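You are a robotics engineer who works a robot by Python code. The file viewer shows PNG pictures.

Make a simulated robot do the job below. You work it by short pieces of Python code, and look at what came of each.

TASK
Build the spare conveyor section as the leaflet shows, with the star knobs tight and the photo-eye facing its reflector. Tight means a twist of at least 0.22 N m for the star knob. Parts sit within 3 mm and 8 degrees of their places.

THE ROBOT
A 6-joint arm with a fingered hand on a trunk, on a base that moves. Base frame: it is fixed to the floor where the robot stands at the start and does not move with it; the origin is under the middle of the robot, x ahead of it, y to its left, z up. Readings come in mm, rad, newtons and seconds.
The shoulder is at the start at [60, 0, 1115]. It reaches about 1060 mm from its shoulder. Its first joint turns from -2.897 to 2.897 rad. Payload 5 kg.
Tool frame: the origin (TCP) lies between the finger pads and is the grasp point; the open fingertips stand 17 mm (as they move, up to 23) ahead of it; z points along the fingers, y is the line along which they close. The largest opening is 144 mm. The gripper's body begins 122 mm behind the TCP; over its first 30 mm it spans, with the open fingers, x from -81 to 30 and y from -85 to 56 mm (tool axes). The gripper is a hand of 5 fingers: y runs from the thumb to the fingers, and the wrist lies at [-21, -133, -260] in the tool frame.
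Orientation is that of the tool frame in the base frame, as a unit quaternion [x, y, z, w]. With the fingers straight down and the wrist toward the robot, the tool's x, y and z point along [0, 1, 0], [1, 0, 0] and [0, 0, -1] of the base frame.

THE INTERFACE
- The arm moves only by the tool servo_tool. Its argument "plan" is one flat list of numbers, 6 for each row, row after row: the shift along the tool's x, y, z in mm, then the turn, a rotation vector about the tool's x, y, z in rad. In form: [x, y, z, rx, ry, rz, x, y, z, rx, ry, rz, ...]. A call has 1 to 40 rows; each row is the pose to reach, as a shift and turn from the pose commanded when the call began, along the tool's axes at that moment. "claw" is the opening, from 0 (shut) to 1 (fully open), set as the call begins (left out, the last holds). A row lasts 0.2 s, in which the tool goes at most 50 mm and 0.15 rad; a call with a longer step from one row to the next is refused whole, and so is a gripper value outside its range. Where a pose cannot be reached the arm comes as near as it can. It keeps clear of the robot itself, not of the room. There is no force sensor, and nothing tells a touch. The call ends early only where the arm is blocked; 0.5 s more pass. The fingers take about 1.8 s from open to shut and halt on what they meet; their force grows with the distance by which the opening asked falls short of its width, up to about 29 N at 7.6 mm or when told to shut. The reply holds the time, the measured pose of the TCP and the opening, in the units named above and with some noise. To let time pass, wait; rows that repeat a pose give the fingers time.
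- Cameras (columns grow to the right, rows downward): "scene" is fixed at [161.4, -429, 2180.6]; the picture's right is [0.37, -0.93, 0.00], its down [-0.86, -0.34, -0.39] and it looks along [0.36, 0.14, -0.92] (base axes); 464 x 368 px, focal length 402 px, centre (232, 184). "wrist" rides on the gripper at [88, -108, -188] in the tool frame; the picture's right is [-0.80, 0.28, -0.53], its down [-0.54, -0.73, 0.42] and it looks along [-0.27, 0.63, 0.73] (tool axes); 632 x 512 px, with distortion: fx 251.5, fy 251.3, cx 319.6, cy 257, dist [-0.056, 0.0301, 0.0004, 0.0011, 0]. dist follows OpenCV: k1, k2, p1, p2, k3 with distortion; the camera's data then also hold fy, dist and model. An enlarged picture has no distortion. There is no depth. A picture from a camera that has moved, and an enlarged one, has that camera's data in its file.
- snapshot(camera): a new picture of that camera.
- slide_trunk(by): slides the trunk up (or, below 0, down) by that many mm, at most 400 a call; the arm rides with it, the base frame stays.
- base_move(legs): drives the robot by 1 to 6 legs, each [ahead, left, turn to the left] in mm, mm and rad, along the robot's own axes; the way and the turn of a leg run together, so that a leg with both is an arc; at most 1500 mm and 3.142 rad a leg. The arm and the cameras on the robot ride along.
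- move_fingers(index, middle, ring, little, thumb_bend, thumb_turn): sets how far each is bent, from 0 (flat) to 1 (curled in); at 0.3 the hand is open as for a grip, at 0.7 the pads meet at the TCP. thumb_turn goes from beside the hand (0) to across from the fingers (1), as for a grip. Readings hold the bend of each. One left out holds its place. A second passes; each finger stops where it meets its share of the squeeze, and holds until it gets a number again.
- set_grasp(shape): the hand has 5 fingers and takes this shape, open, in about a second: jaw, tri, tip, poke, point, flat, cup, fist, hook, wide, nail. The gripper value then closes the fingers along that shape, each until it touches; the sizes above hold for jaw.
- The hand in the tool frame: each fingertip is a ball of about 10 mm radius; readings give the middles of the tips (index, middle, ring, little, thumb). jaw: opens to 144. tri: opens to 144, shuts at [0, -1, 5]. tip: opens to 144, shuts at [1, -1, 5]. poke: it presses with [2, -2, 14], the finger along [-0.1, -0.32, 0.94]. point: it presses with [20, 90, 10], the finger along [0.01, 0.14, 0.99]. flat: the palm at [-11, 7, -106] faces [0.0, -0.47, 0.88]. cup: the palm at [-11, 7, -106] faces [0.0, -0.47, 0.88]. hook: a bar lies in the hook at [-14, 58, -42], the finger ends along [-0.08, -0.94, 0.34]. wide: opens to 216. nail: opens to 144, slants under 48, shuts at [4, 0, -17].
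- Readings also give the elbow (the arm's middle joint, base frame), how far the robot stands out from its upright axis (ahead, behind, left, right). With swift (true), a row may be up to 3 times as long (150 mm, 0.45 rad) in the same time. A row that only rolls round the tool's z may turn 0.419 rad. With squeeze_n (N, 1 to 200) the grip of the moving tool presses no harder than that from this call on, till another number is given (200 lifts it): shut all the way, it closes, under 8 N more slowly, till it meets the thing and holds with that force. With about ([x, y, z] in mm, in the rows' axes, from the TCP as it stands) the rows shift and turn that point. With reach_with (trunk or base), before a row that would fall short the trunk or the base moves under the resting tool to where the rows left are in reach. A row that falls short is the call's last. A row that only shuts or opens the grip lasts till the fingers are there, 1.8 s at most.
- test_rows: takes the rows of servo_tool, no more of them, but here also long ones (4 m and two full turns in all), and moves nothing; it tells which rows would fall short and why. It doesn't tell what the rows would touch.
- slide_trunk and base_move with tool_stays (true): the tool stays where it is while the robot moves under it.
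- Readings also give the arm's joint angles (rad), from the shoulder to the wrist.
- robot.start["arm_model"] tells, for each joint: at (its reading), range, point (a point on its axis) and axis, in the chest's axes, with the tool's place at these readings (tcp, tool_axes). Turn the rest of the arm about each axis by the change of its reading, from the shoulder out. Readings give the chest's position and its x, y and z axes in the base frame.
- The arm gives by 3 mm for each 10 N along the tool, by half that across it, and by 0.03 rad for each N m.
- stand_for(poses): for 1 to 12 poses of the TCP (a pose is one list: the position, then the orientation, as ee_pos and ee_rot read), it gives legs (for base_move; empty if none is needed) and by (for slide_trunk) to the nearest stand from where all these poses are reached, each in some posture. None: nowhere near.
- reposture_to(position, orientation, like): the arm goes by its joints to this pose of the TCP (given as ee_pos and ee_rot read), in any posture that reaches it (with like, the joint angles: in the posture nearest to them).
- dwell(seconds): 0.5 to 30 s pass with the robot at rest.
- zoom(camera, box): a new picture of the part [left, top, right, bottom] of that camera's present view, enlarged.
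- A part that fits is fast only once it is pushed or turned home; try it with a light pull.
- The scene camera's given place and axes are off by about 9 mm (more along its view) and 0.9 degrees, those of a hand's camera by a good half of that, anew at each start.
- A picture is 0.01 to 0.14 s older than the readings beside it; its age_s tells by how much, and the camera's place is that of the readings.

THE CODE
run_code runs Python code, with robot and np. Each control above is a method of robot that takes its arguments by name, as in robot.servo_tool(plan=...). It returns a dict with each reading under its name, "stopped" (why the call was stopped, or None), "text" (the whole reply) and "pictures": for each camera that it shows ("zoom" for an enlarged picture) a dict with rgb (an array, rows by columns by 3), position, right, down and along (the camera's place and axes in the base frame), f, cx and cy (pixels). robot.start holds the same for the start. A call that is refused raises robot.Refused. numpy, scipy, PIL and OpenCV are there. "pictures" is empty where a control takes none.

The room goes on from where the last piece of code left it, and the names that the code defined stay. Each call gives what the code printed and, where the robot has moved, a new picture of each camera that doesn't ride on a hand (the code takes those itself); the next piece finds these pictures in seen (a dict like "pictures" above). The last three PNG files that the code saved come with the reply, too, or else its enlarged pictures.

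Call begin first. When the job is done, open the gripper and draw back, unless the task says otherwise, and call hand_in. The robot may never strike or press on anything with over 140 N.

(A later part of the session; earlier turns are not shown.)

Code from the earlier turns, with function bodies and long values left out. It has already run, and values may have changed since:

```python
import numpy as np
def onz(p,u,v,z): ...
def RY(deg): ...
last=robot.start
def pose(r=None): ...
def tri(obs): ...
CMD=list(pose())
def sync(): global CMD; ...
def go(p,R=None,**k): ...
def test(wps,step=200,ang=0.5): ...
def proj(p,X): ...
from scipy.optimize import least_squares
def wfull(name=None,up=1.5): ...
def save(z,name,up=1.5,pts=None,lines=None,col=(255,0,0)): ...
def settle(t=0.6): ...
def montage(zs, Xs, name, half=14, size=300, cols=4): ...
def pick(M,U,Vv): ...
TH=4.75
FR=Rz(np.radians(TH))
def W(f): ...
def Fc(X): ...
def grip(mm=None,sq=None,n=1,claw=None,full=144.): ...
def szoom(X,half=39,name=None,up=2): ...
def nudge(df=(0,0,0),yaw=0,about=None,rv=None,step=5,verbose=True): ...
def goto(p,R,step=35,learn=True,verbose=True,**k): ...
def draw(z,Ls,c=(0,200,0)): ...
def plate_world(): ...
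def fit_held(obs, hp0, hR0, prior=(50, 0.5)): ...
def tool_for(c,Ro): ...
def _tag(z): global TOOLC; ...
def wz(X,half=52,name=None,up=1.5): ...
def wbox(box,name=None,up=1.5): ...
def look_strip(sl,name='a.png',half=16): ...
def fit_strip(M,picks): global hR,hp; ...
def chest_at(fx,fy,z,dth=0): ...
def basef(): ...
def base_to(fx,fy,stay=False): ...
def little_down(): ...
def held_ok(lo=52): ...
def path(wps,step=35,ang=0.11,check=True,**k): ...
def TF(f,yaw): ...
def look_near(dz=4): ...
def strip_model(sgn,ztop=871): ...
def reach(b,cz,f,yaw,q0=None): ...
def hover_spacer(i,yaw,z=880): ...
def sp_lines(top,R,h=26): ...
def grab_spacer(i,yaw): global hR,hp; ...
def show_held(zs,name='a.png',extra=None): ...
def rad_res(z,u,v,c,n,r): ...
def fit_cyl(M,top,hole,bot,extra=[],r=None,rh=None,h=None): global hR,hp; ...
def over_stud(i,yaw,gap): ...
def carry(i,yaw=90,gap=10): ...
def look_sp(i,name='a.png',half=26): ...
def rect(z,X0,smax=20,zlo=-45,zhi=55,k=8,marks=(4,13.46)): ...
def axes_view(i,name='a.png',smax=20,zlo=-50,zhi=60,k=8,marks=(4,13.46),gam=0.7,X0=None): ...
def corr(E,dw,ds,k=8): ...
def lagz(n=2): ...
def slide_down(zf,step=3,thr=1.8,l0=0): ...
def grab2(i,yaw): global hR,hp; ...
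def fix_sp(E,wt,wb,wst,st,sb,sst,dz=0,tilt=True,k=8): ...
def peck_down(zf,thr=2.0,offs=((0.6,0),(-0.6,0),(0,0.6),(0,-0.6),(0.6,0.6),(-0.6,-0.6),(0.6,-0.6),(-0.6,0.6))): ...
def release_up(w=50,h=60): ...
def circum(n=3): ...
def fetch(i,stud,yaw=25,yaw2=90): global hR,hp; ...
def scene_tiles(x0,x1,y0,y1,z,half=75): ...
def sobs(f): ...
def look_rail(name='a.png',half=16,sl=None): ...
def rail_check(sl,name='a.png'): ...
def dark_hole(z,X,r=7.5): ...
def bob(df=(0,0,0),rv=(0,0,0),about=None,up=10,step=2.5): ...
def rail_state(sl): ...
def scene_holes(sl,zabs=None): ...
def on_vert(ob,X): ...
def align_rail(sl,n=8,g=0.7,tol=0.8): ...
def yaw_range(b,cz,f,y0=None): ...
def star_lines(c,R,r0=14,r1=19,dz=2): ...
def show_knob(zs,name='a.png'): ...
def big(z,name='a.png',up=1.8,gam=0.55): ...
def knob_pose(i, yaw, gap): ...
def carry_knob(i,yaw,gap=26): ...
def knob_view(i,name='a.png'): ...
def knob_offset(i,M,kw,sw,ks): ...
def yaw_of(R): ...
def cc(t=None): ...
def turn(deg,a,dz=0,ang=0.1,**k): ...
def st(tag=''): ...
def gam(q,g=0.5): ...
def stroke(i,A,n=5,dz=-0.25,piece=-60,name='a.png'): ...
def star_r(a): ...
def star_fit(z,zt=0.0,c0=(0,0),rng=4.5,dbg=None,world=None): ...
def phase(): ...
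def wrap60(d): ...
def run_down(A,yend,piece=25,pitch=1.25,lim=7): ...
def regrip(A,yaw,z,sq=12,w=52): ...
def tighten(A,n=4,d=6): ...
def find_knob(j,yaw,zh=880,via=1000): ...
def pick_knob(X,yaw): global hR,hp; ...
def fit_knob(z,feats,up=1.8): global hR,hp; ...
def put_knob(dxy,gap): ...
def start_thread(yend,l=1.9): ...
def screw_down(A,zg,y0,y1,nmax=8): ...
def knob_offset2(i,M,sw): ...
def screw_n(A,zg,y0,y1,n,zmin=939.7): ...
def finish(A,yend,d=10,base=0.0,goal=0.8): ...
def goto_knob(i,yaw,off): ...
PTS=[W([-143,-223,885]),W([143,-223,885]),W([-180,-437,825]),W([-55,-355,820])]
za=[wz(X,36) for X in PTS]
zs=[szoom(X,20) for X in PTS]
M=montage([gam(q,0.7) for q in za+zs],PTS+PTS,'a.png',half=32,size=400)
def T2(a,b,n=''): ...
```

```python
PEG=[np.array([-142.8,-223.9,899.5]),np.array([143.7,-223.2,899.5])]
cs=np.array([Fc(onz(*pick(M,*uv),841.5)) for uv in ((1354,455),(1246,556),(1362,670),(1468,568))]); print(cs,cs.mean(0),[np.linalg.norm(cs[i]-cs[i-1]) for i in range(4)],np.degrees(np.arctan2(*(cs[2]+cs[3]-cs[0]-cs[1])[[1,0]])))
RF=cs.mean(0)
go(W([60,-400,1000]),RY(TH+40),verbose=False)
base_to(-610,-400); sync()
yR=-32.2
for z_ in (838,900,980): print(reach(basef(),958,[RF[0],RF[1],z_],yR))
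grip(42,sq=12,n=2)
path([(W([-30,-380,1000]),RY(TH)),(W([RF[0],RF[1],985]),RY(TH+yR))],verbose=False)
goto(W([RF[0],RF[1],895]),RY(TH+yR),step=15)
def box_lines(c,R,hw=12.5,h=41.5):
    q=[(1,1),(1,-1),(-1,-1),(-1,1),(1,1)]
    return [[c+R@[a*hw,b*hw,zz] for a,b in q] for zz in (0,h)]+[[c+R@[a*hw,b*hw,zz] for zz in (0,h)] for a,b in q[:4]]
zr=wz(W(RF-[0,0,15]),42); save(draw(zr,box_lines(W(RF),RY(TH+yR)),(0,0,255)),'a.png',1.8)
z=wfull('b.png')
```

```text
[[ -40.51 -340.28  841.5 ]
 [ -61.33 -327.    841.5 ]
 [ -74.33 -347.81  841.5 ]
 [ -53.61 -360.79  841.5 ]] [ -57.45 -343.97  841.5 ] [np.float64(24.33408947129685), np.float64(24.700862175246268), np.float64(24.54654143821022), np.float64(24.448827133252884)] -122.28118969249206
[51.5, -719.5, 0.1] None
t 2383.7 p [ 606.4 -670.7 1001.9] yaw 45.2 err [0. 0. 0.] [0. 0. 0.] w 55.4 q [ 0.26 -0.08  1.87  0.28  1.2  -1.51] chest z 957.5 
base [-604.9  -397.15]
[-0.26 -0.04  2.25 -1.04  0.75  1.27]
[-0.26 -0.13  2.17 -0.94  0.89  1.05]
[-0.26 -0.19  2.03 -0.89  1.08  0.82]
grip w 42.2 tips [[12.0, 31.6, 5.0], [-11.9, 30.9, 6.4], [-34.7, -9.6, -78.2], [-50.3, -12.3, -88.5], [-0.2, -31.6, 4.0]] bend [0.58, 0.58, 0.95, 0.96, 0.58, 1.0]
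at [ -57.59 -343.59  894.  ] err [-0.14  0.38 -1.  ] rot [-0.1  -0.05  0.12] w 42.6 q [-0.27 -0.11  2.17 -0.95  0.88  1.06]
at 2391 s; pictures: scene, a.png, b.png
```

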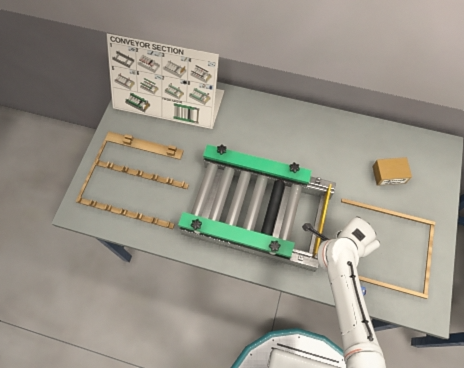

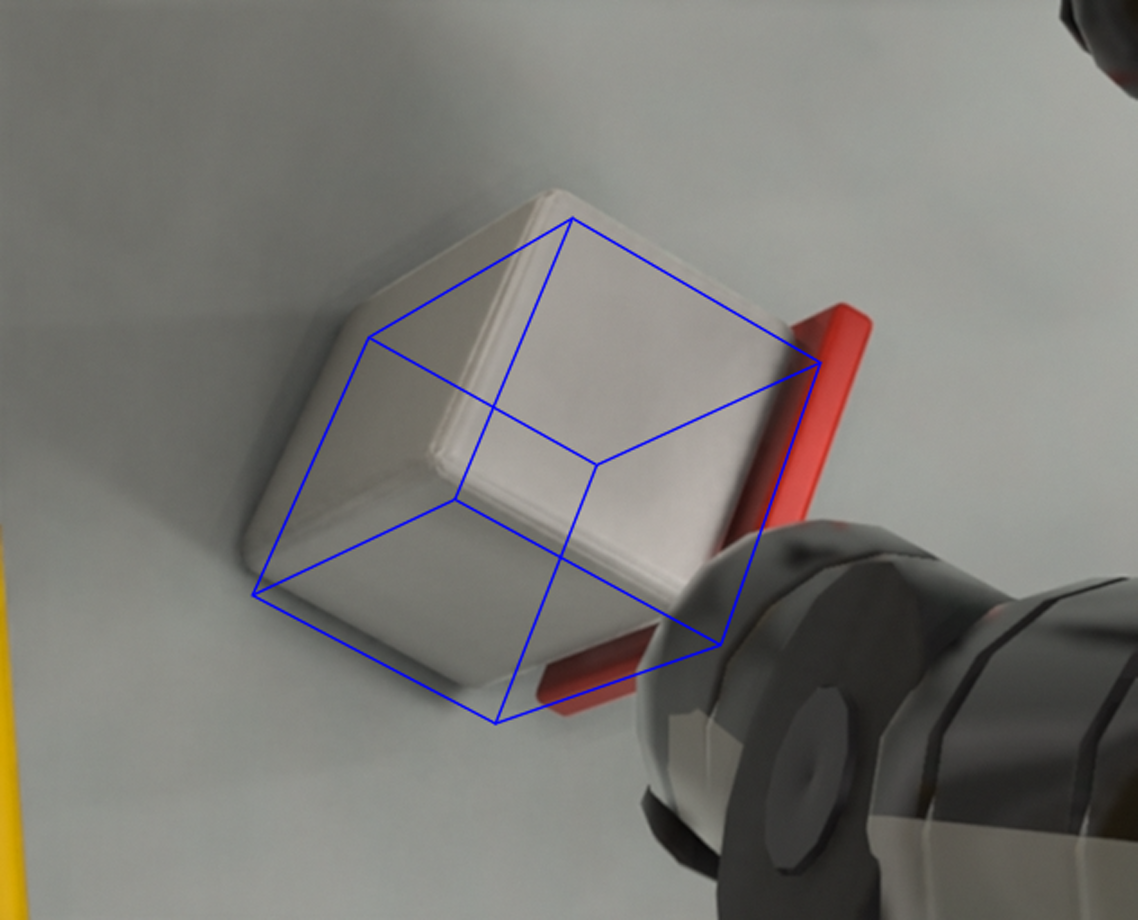

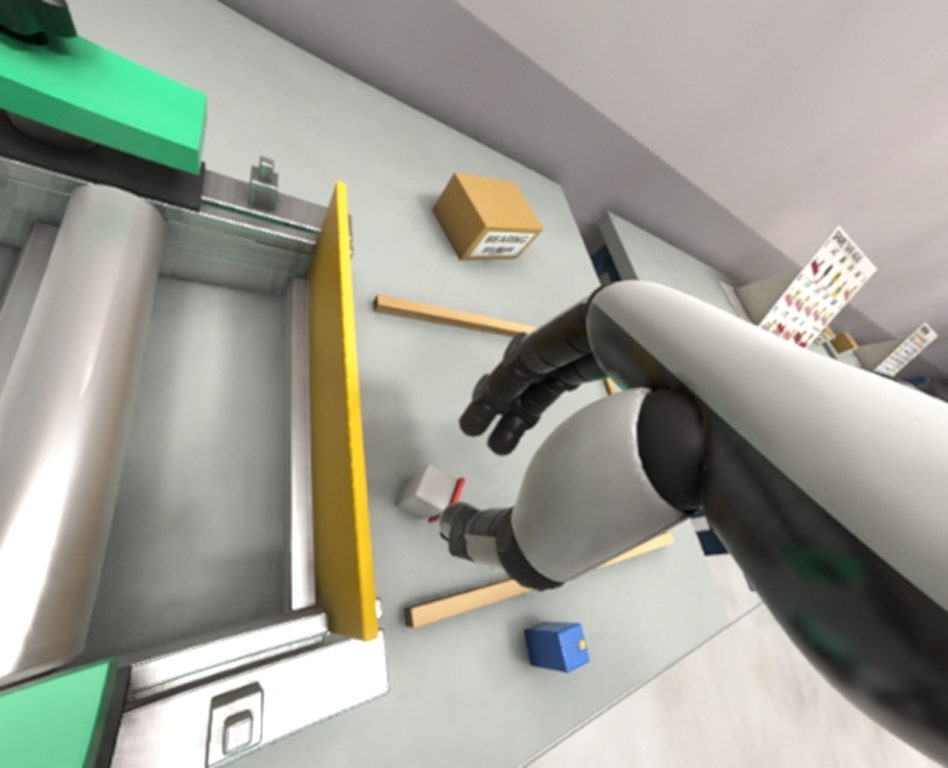

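```python
Rr=RY(TH+yR)
obs=[((1,1,0),(553,186)),((1,-1,0),(432,462)),((1,-1,1),(238,562)),((-1,-1,1),(463,693)),((1,1,1),(352,308))]
def f(x):
    c=W([x[0],x[1],800+x[2]]); R=RY(TH+x[4]); return np.r_[np.concatenate([(proj(zr,c+R@[m[0]*x[3],m[1]*x[3],m[2]*x[2]])-np.array(uv)/1.8)/7 for m,uv in obs])]
s=least_squares(f,[RF[0],RF[1],41.5,12.3,yR]); print(s.x,s.fun)
cR=W([s.x[0],s.x[1],841.8])
goto(cR+Rr@[0.5,0.3,2.0],Rr,step=8,learn=False)
z0=wz(cR-[0,0,15],48)
grip(0,sq=10,n=3); settle(0.5)
p,Rt=pose(); hp=Rt.T@(cR-p); hR=Rt.T@Rr; print(hp)
nudge([0,0,20],step=5); print(last['fingertips'])
z2=wz(plate_world()[0]-[0,0,15],48); p,Rt=z2['tool']
save(draw(gam(z2,0.8),box_lines(p+Rt@hp,Rt@hR),(0,0,255)),'a.png',1.8)
```

```text
[ -54.72 -342.21   41.53   12.29  -33.35] [ 0.06  0.21 -0.02 -0.17 -0.49 -0.17  0.47 -0.07 -0.02  0.22]
at [ -55.14 -341.89  839.8 ] err [-0.94  0.06  0.  ] rot [-0.1  -0.05  0.12] w 42.6 q [-0.27 -0.03  2.24 -1.04  0.76  1.26]
grip w 23.2 tips [[12.4, 20.7, 4.9], [-13.1, 19.0, 4.3], [-34.2, -10.4, -85.4], [-50.3, -10.3, -93.7], [0.1, -22.2, 4.0]] bend [0.64, 0.65, 0.99, 1.0, 0.63, 1.0]
[ 0.03  0.49 -2.  ]
moved [-0.3   0.02 19.8 ] [0. 0. 0.] at [ -55.45 -341.96  859.6 ] lag [-1.25 -0.01 -0.2 ] w 22.4
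[[12.4, 20.7, 4.9], [-11.6, 18.7, 5.8], [-36.3, -6.3, -93.2], [-51.3, -7.7, -99.9], [-0.2, -23.1, 4.1]]
at 2397 s; pictures: scene, a.png
```

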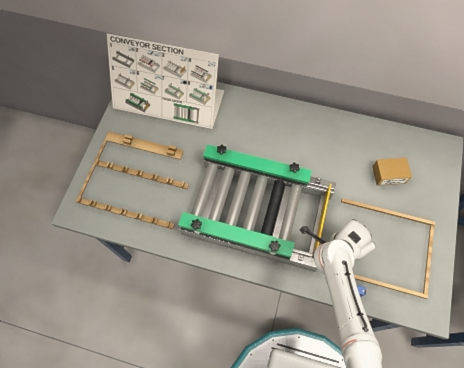

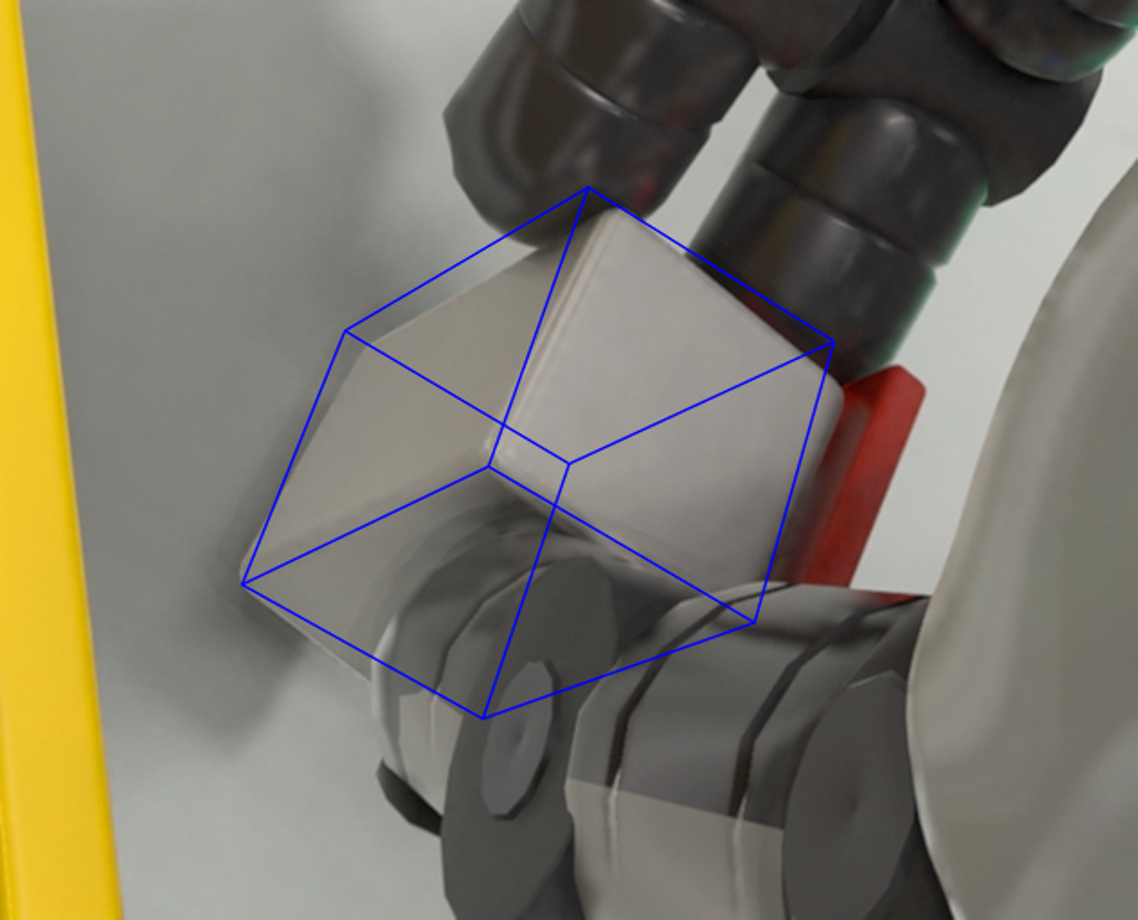

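```python
HW,BH=12.3,41.6
def fit_box(z,picks,up=1.8,prior=(2,1)):
    global hp,hR
    hp,hR=fit_held([((m[0]*HW,m[1]*HW,m[2]*BH),(z,u/up,v/up) if not isinstance(z,tuple) else pick(z,u,v)) for m,(u,v) in picks],hp,hR,prior=prior)
fit_box(z2,[((1,1,0),(615,203)),((1,-1,0),(485,448)),((-1,1,0),(848,392)),((1,-1,1),(236,570)),((1,1,1),(360,352))])
def part_pose(j,gap): return tool_for(W(PEG[j]+[0,0,gap+BH]),RY(TH+90))
pt,Rt=part_pose(0,24); p0=pose()[0]
wp=[(np.r_[p0[:2],990],CMD[1],15),(W([-20,-300,1000]),RY(TH+30)),(W([-60,-260,1000]),RY(TH+80)),(np.r_[pt[:2],990],Rt)]
print(test(wp))
path(wp,step=25,ang=0.08,verbose=False); goto(pt,Rt,step=10)
def peg_lines(j):
    c=W(PEG[j]);R=RY(TH); q=[(1,1),(1,-1),(-1,-1),(-1,1),(1,1)]
    return [[c+R@[a*3.5,b*3.5,0] for a,b in q],[c+R@[a*7.6,b*7.6,12.5] for a,b in q],[c+R@[a*7.6,b*7.6,32.5] for a,b in q]]
def part_view(j,name='a.png',lines=False,half=42):
    X0=W(PEG[j]); zs=[wz(X0+[0,0,15],60),szoom(X0+[0,0,15],28)]; zs[1]['tool']=zs[0]['tool']; p,Rt=zs[0]['tool'];c,R=p+Rt@hp,Rt@hR; out=[]
    for q in zs:
        q=gam(q,0.8)
        if lines: q=draw(draw(q,peg_lines(j)),box_lines(c,R,HW,BH),(0,0,255))
        out.append(q)
    print('top',Fc(c),'bottom',Fc(c+R[:,2]*BH),'yaw',yaw_of(R))
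    return montage(out,[X0+[0,0,20]]*2,name,half=half,size=790,cols=2)
M=part_view(0)
```

```text
res [ 0.18 -0.11  0.12 -0.13 -0.45 -0.18 -0.3   0.37  0.39 -0.24]
held [-0.7  -0.47 -1.84] [1.37 0.51 8.73]
every row is in reach
fingertips at the last pose, as now bent (base frame): [[480.0, -490.0, 985.0], [504.0, -487.0, 984.0], [533.0, -509.0, 1083.0], [549.0, -506.0, 1090.0], [502.0, -530.0, 985.0]]
at [-143.22 -223.29  962.9 ] err [ 0.33  0.21 -0.36] rot [ 0.1  -0.12 -0.38] w 22.4 q [-0.07  0.01  1.88  0.21  1.62 -2.31]
top [-142.75 -222.92  963.61] bottom [-142.7  -222.91  922.01] yaw 89.70940528028824
at 2407 s; pictures: scene, a.png
```

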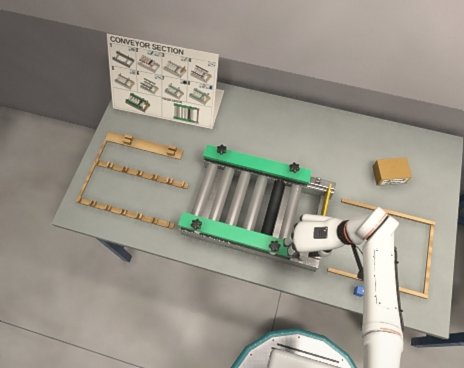

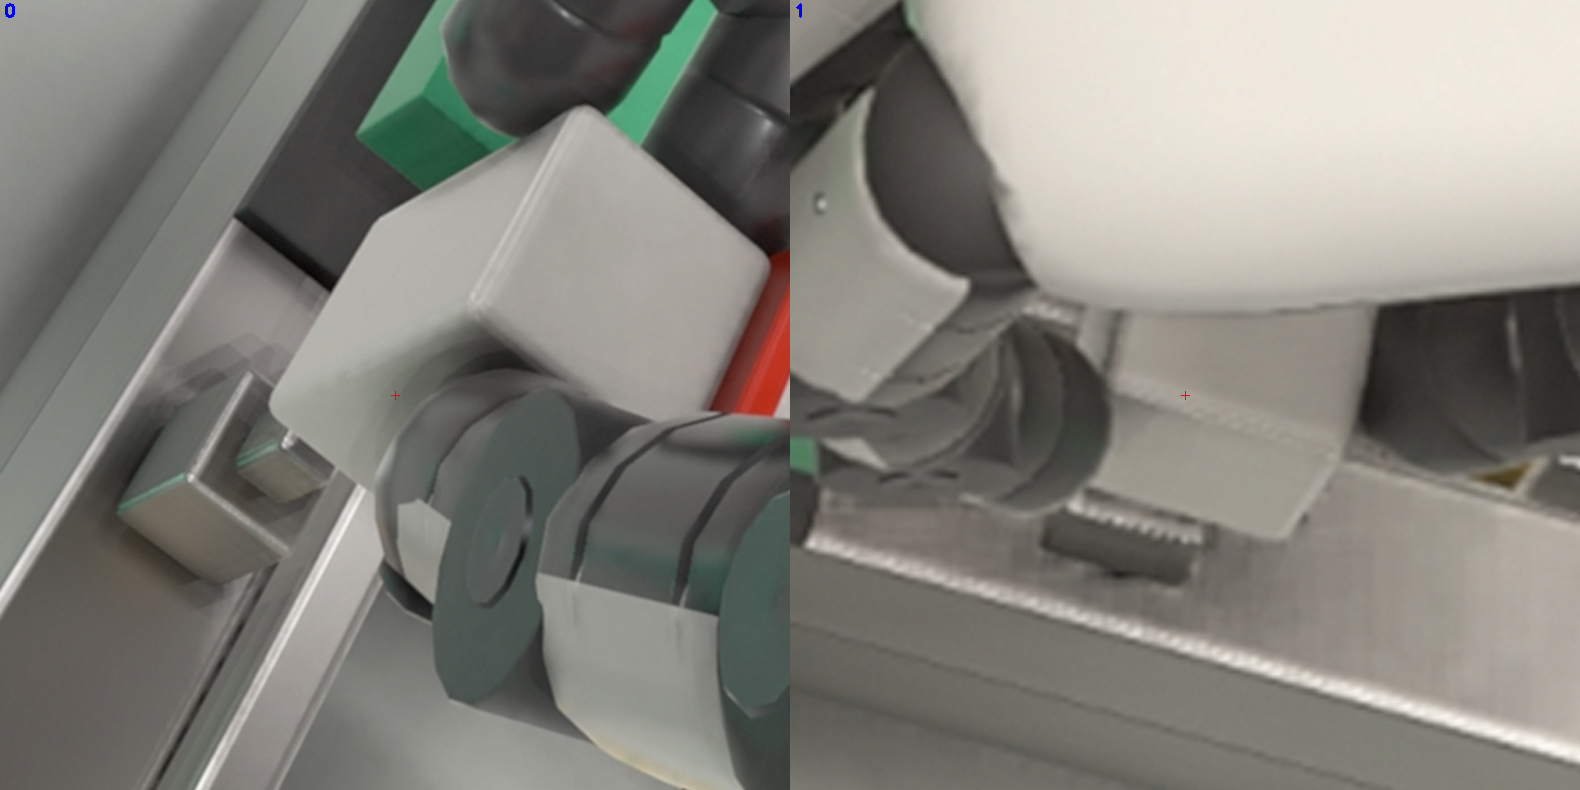

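```python
M=part_view(0)
print(pose(), last['width'], last['fingertips'])
```

```text
top [-142.75 -222.92  963.61] bottom [-142.7  -222.91  922.01] yaw 89.70940528028824
(array([ 497.2, -508. ,  962.9]), array([[-0.97, -0.23,  0.01],
       [-0.23,  0.97,  0.03],
       [-0.01,  0.02, -1.  ]])) 22.4 [[12.4, 20.7, 4.9], [-11.8, 19.3, 5.2], [-35.2, -5.9, -93.3], [-51.3, -7.7, -99.9], [1.4, -22.7, 2.9]]
at 2407 s; pictures: a.png
```

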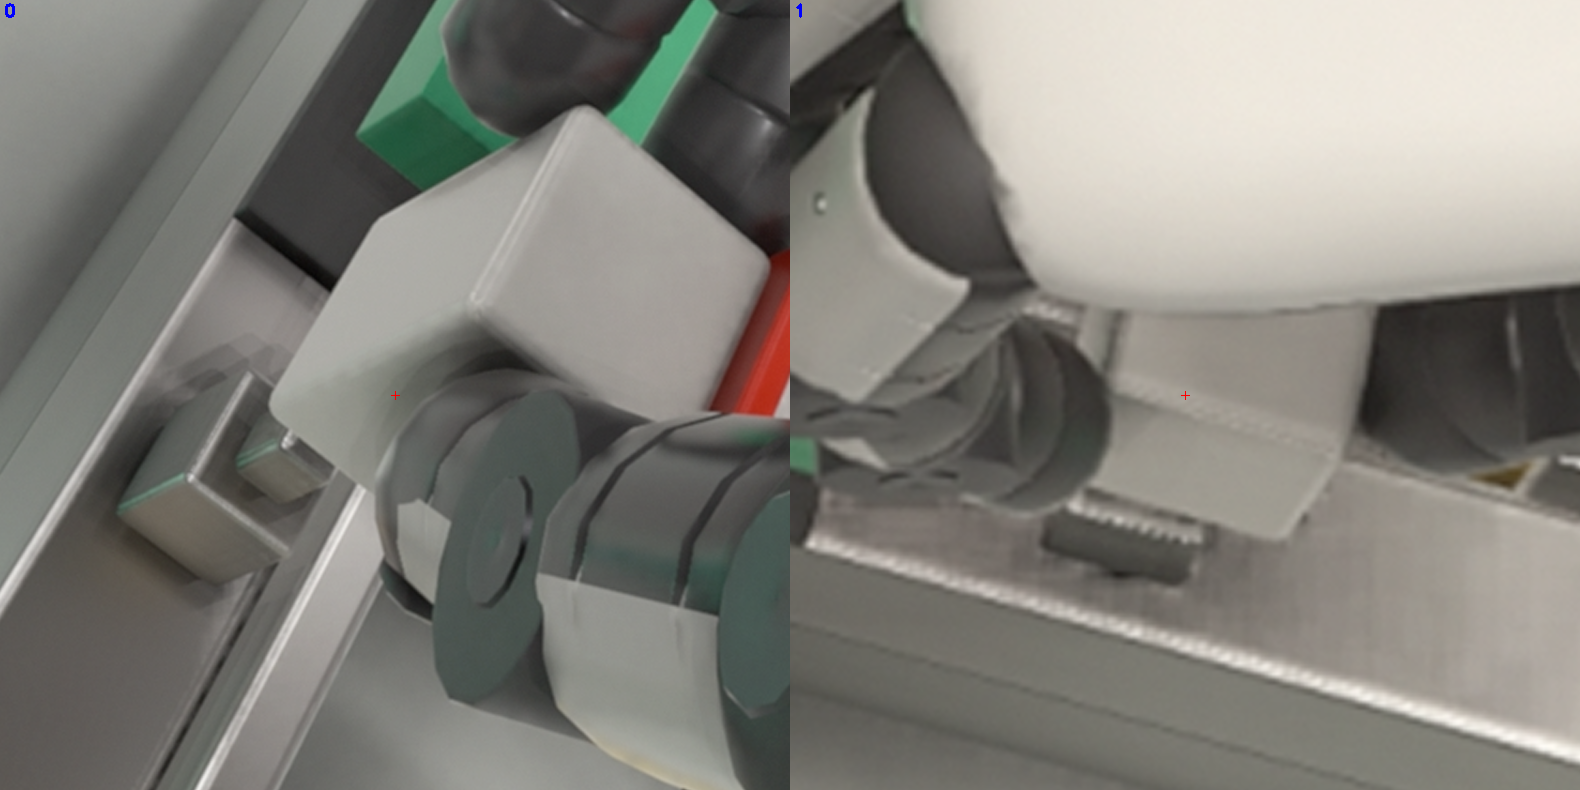

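```python
M0=M
M=part_view(0,lines=True)
def pk(u,v): return pick(M0,u,v)
# block top (-,-) corner
for nm,a,b in [('block top --',(190,478),(1203,542)),('block top -+',(251,370),(1066,503)),('part top --',(472,305),(1342,447)),('part bot --',(269,405),(1287,542))]:
    X,r=tri([pk(*a),pk(*b)]); print(nm,Fc(X),r)
```

```text
top [-142.75 -222.92  963.61] bottom [-142.7  -222.91  922.01] yaw 89.70940528028824
block top -- [-149.8  -231.74  889.76] [0.38 0.38]
block top -+ [-149.72 -216.64  889.04] [0.22 0.22]
part top -- [-155.93 -236.84  965.6 ] [0.14 0.14]
part bot -- [-156.75 -237.1   926.88] [0.33 0.33]
at 2407 s; pictures: a.png
```

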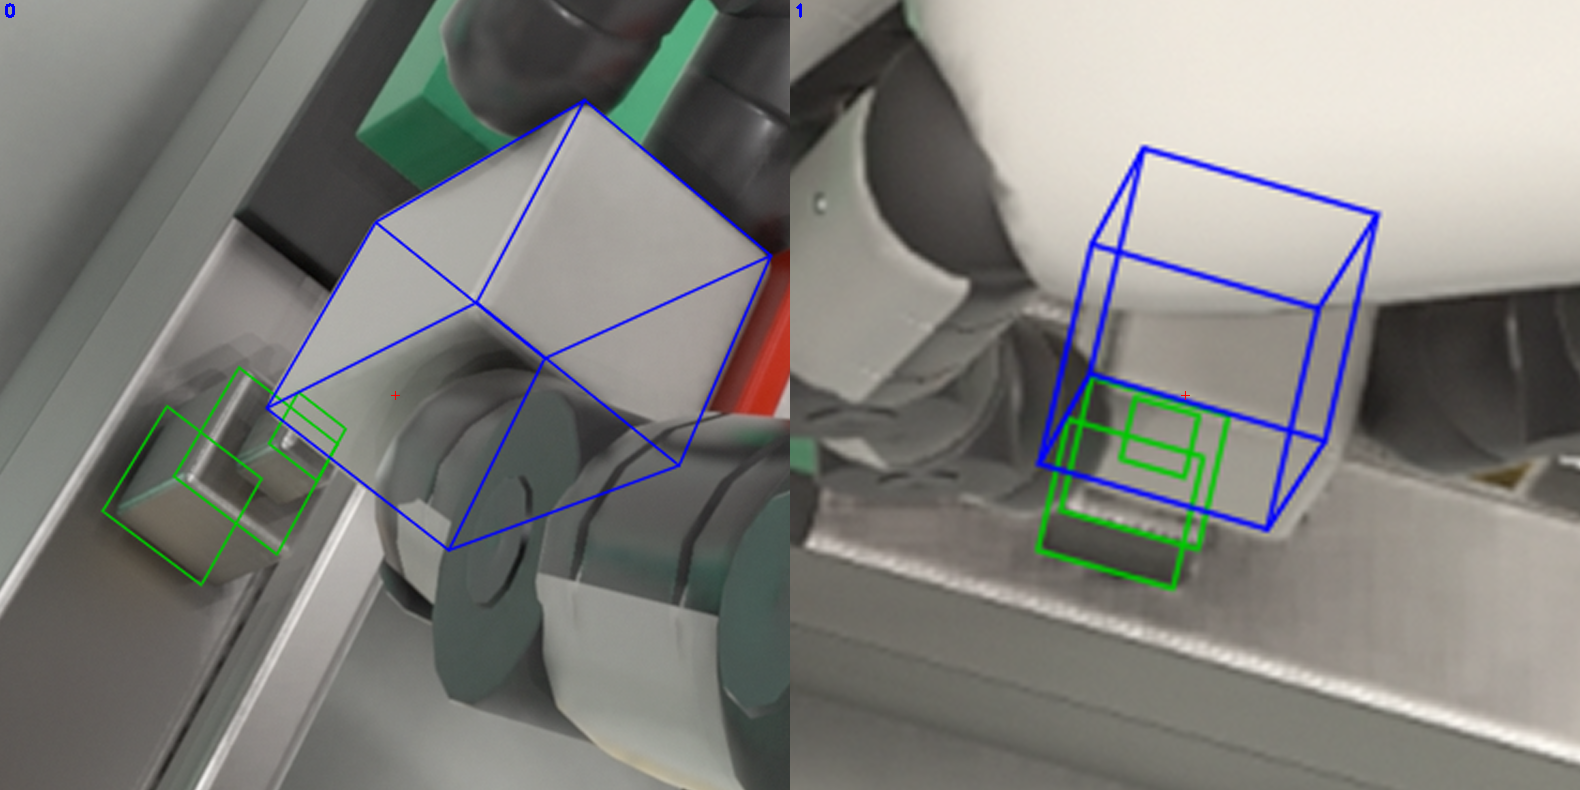

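```python
bob([1.5,0.6,-12],up=12)
print(Fc(pose()[0]),(pose()[0]-CMD[0])@FR)
M0=part_view(0,half=36)
es=axes_view(0,'b.png',smax=22,zlo=-40,zhi=65,k=8,marks=(10.6,),X0=W(PEG[0]))
```

```text
[-142.86 -223.82  951.2 ] [-0.94 -1.01  0.08]
top [-142.11 -224.51  952.97] bottom [-142.05 -224.38  911.37] yaw 89.59146144854283
e wrist [ 0.85 -0.53  0.  ] e scene [-0.29 -0.96  0.  ] centres at [176, 528, 880, 1232] px/mm 8
at 2409 s; pictures: scene, a.png, b.png
```

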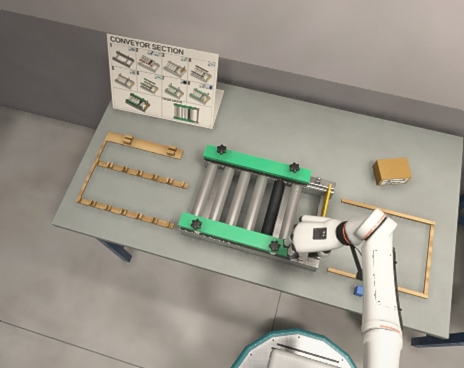

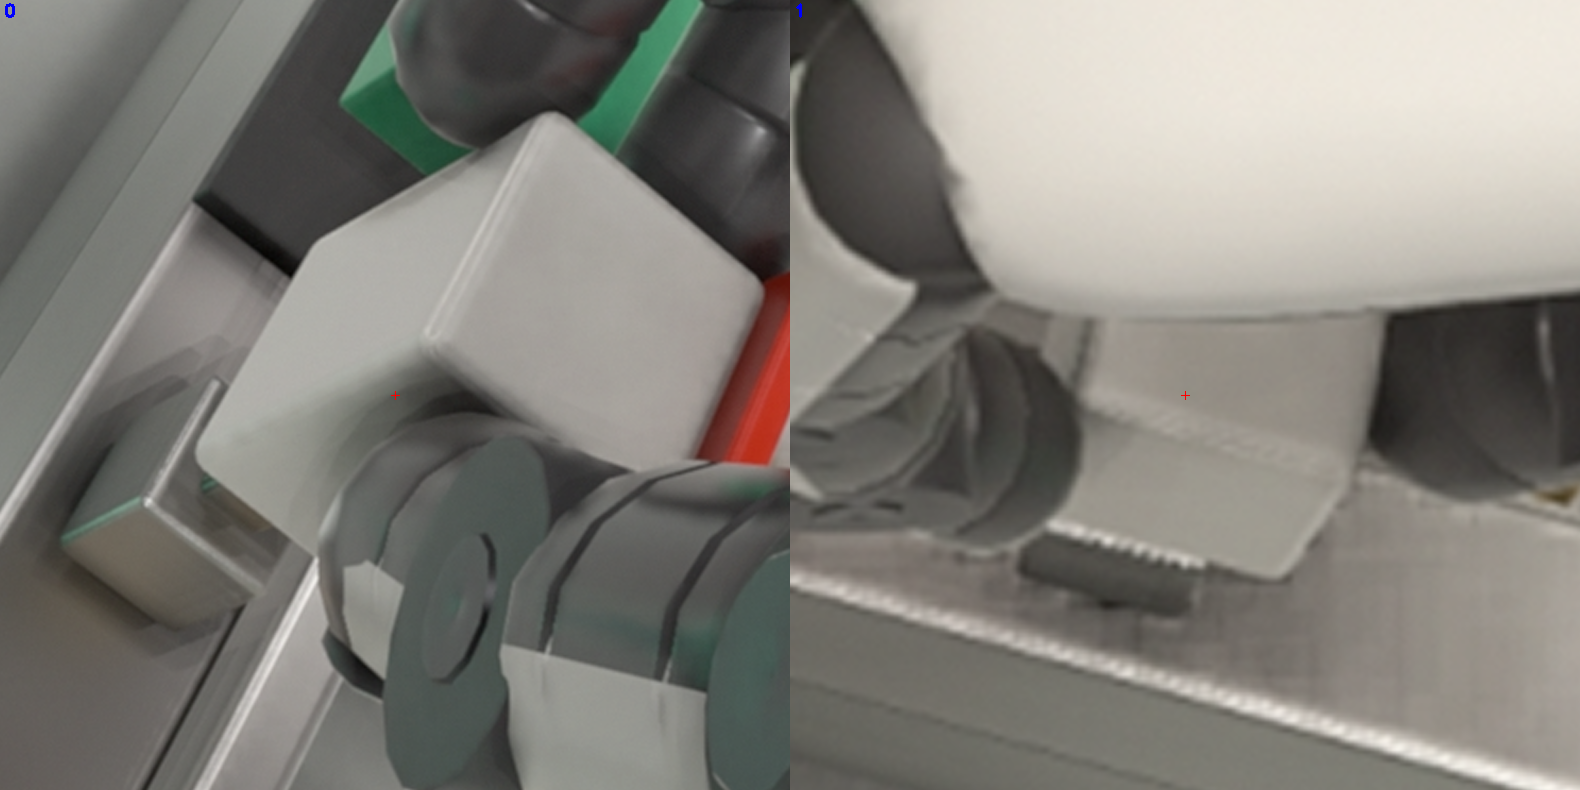

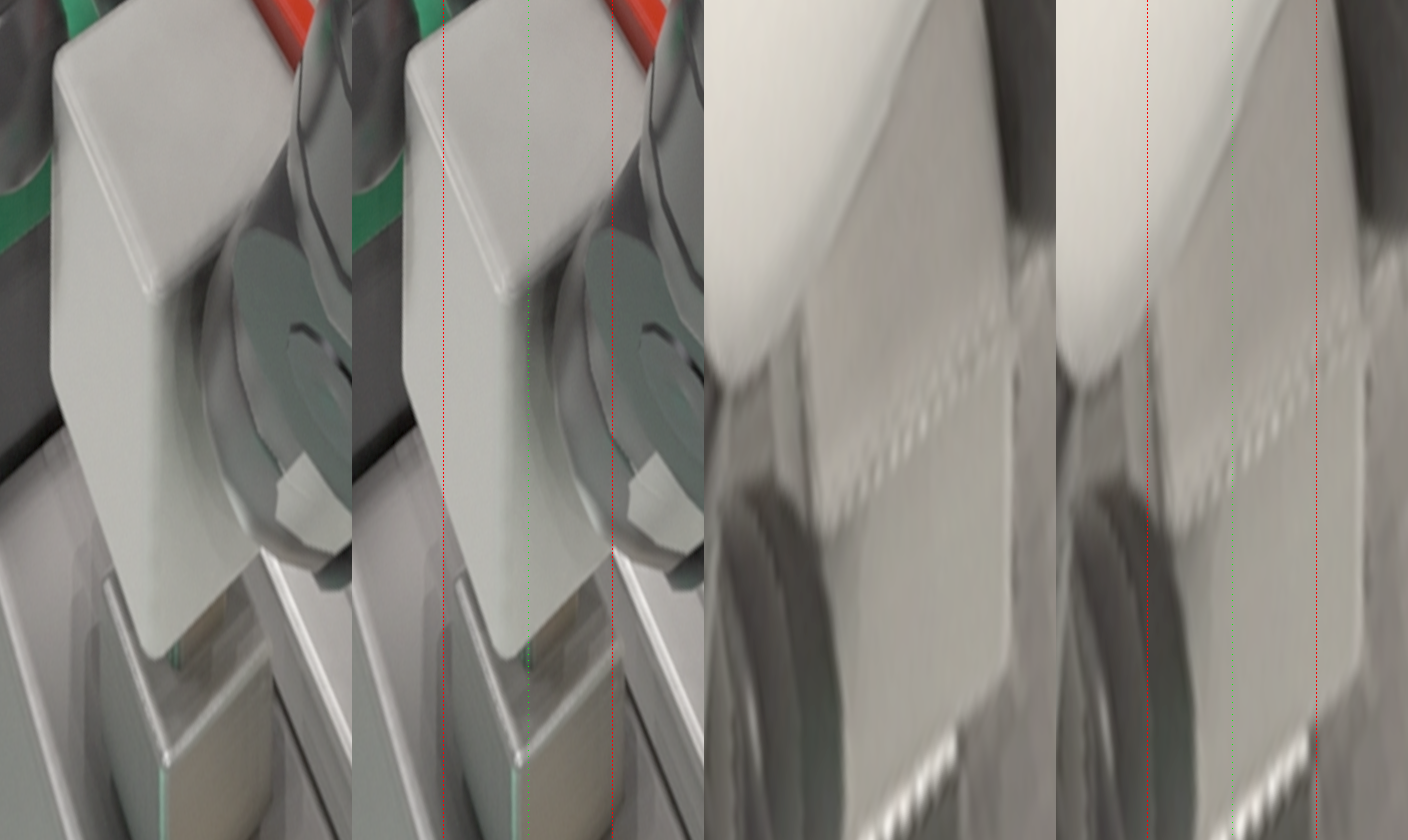

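```python
bob([0.8,0.35,-7],rv=(0,0,0.3),about=plate_world()[0],up=8)
print(Fc(pose()[0]),(pose()[0]-CMD[0])@FR)
M0=part_view(0,half=36)
es=axes_view(0,'b.png',smax=22,zlo=-50,zhi=55,k=8,marks=(10.6,),X0=W(PEG[0]))
```

```text
[-141.8 -223.1  943.9] [-0.67 -0.64 -0.22]
top [-140.81 -223.1   946.54] bottom [-140.84 -223.02  904.94] yaw 90.22725558536109
e wrist [ 0.85 -0.52  0.  ] e scene [-0.29 -0.96  0.  ] centres at [176, 528, 880, 1232] px/mm 8
at 2411 s; pictures: scene, a.png, b.png
```

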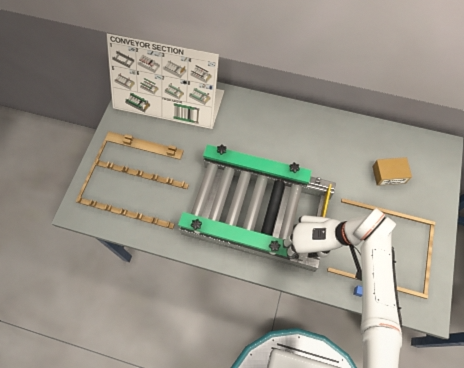

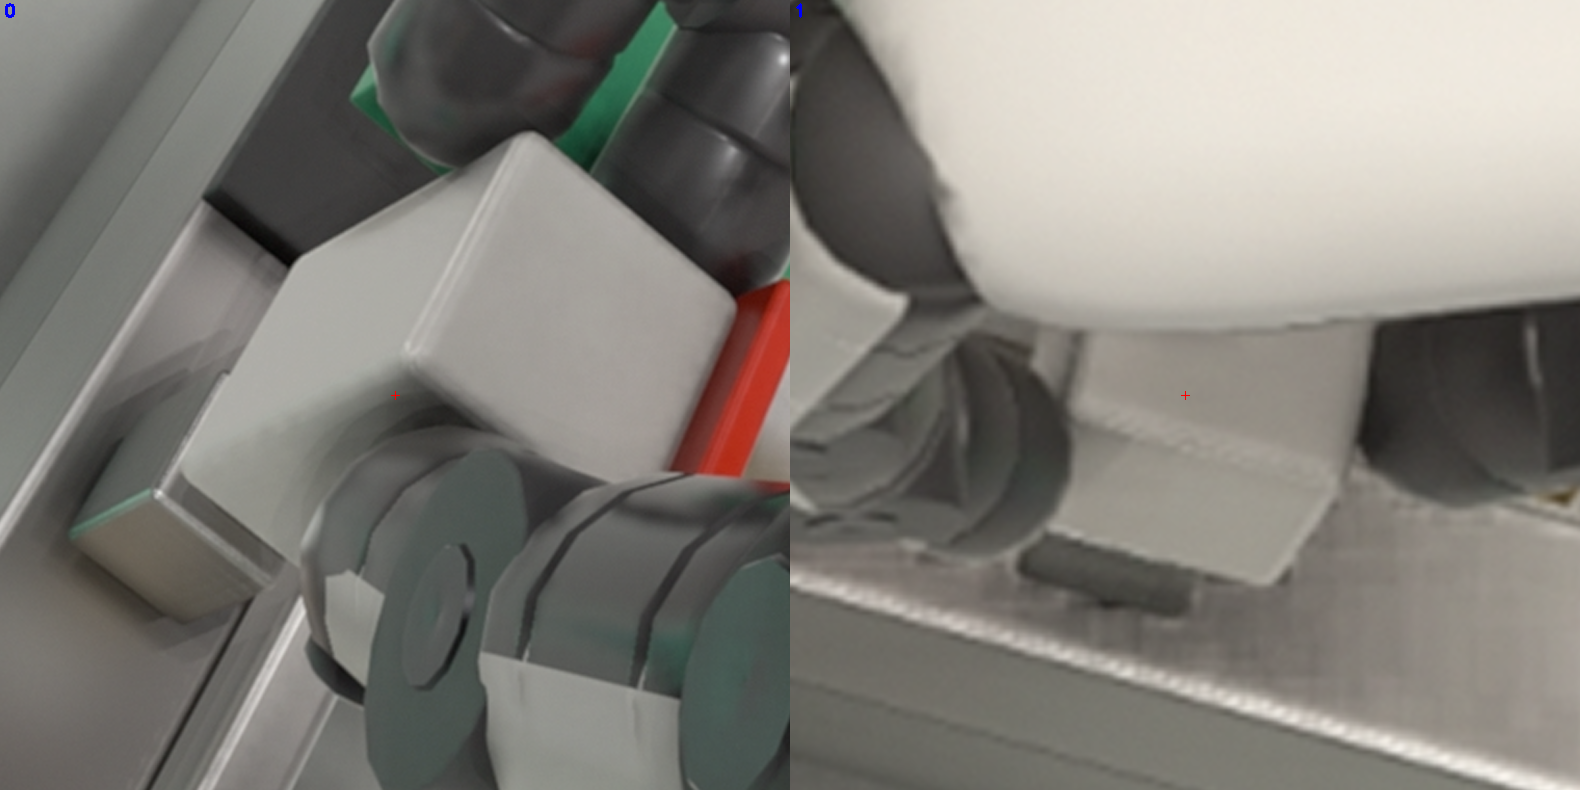

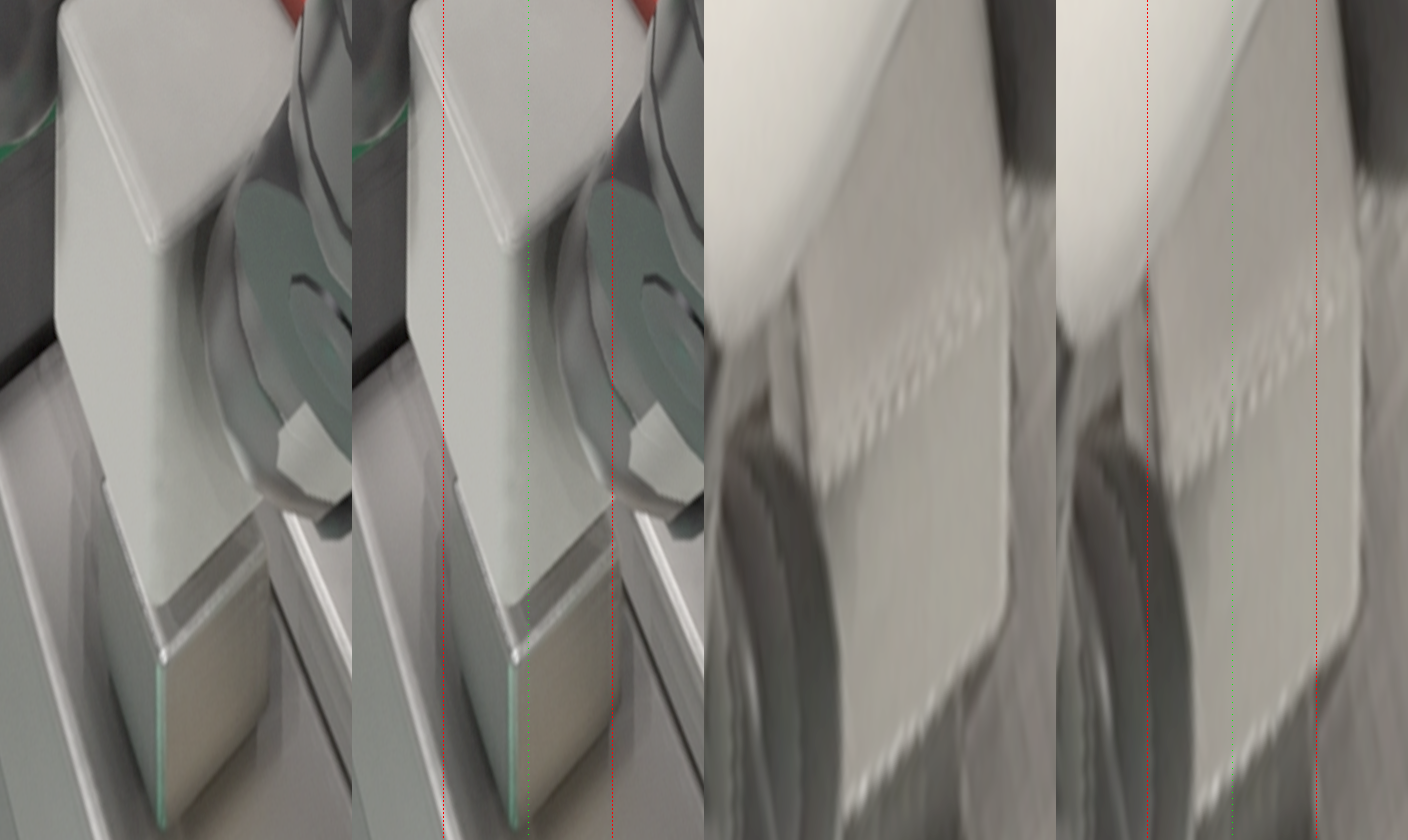

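```python
nudge([-0.2,0,0],verbose=False)
ok=slide_down(934.5,step=2.5,thr=2.0)
print(ok,Fc(pose()[0]),(pose()[0]-CMD[0])@FR,last['width'],last['fingertips'])
M0=part_view(0,half=36,lines=True)
es=axes_view(0,'b.png',smax=22,zlo=-50,zhi=55,k=8,marks=(10.6,),X0=W(PEG[0]))
```

```text
z 941.6 [-1.13  1.12 -0.32]; z 939.1 [-2.48  1.73  0.88]; z 936.6 [-1.03  1.11 -0.12]; z 934.5 [-1.21  0.22  0.5 ]; 
True [-142.53 -222.24  935.  ] [-1.21  0.22  0.5 ] 20.0 [[12.0, 20.0, 5.3], [-11.0, 18.5, 5.4], [-35.9, -6.6, -92.5], [-51.6, -8.7, -101.4], [0.0, -20.5, 4.6]]
top [-141.63 -221.39  935.96] bottom [-141.68 -221.41  894.36] yaw 90.24493191522612
e wrist [ 0.85 -0.53  0.  ] e scene [-0.29 -0.96  0.  ] centres at [176, 528, 880, 1232] px/mm 8
at 2416 s; pictures: scene, a.png, b.png
```

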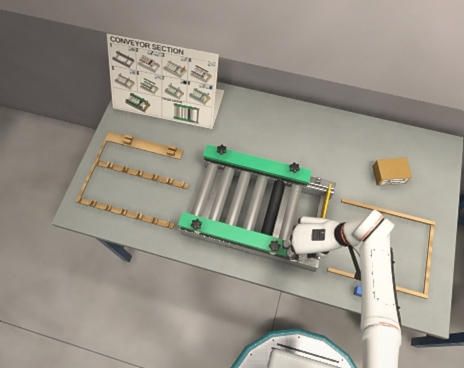

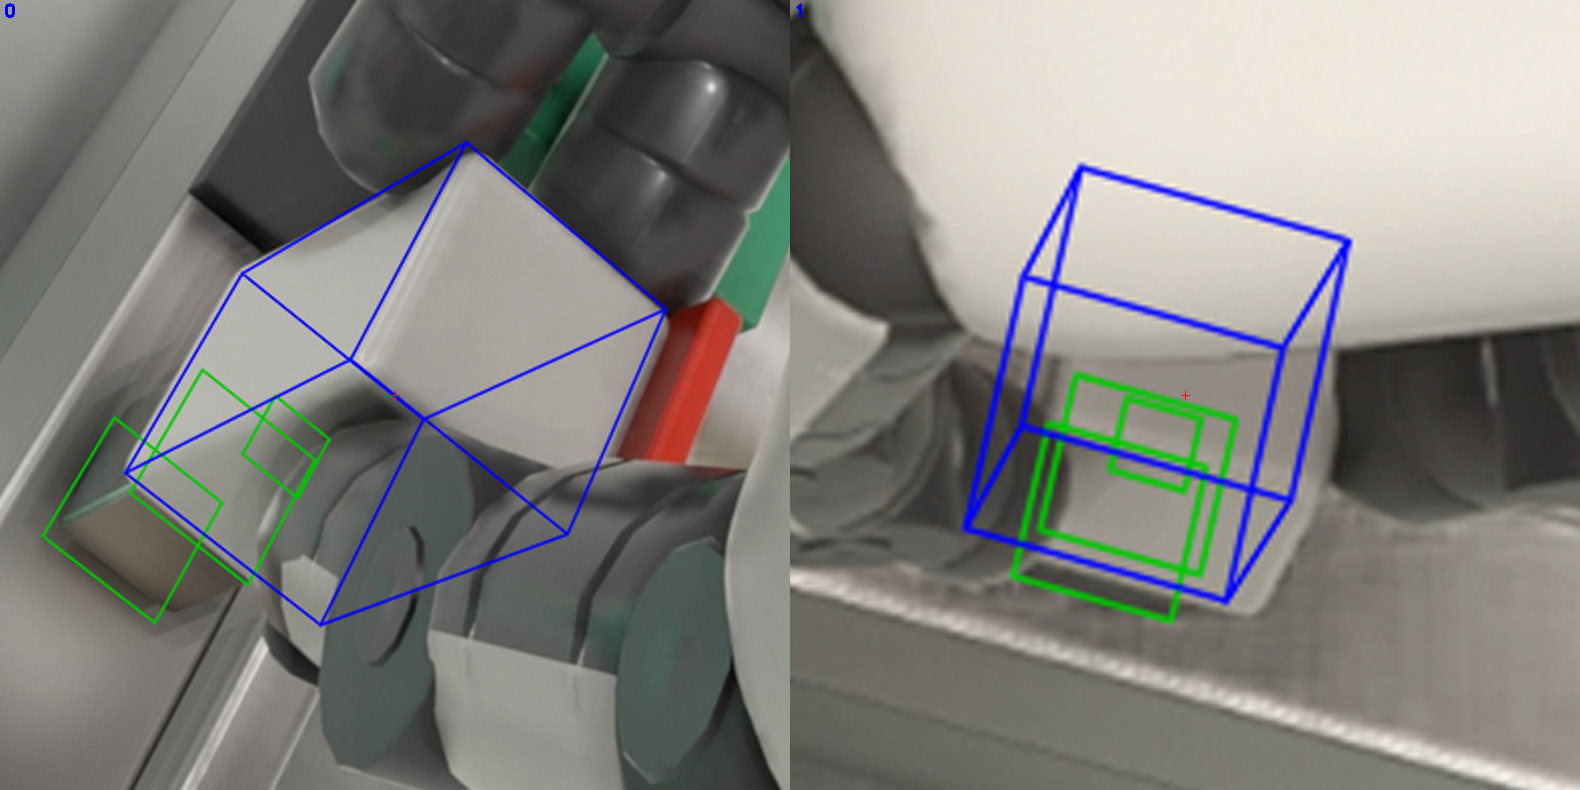

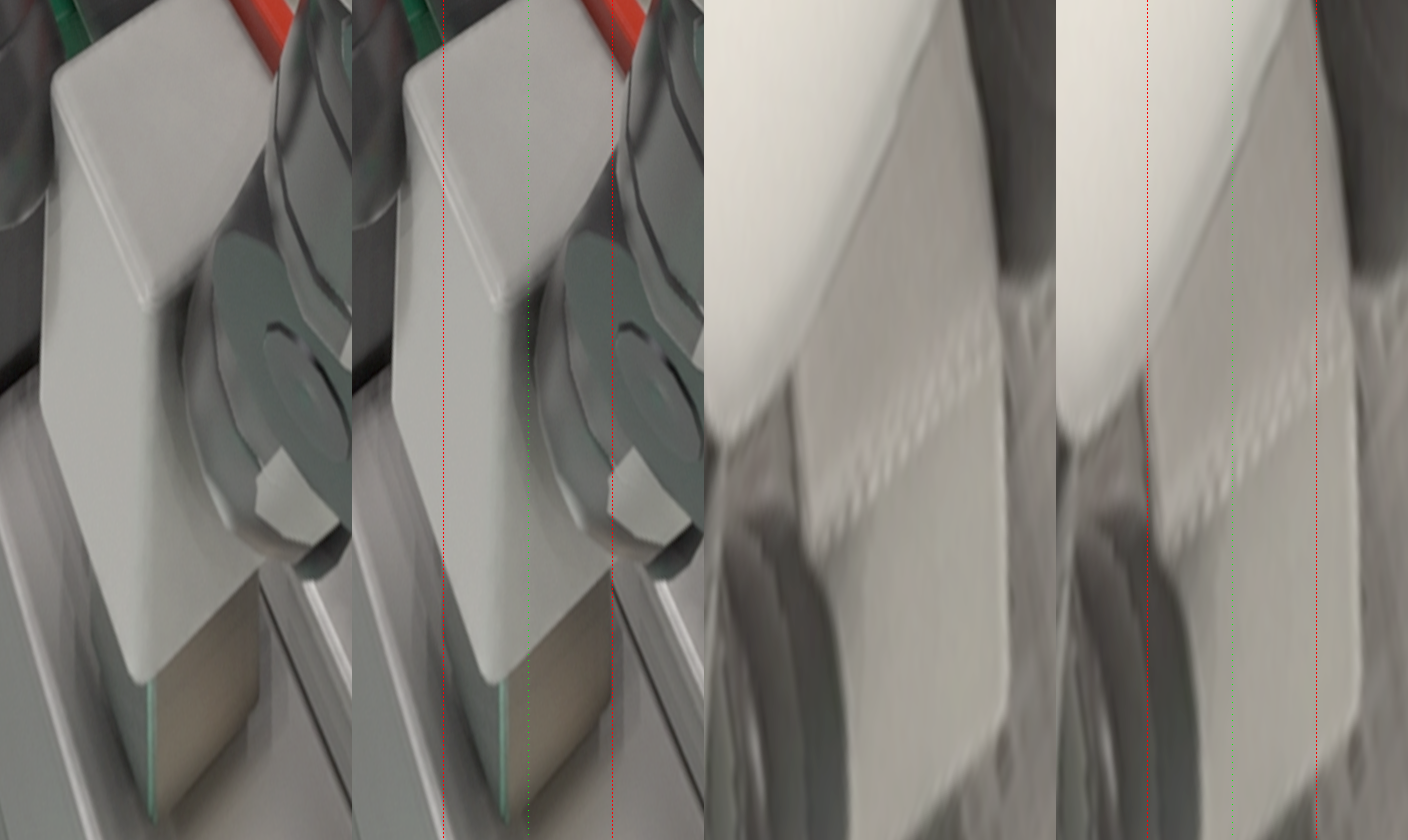

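```python
ok=slide_down(928.5,step=2,thr=2.0)
print(ok,Fc(pose()[0]),(pose()[0]-CMD[0])@FR,last['width'],last['fingertips'])
M0=part_view(0,half=36,lines=True)
es=axes_view(0,'b.png',smax=22,zlo=-50,zhi=55,k=8,marks=(10.6,),X0=W(PEG[0]))
```

```text
z 932.5 [-1.55 -0.35 -0.8 ]; z 930.5 [-1.94  0.98  1.2 ]; z 928.5 [-1.07  0.61  0.6 ]; 
True [-142.4  -221.85  929.1 ] [-1.07  0.61  0.6 ] 20.0 [[12.0, 20.0, 5.3], [-11.4, 16.6, 5.0], [-35.9, -6.6, -92.5], [-51.6, -8.7, -101.4], [0.0, -20.5, 4.6]]
top [-142.69 -222.65  931.08] bottom [-142.74 -222.67  889.48] yaw 90.19628483699422
e wrist [ 0.85 -0.53  0.  ] e scene [-0.29 -0.96  0.  ] centres at [176, 528, 880, 1232] px/mm 8
at 2419 s; pictures: scene, a.png, b.png
```

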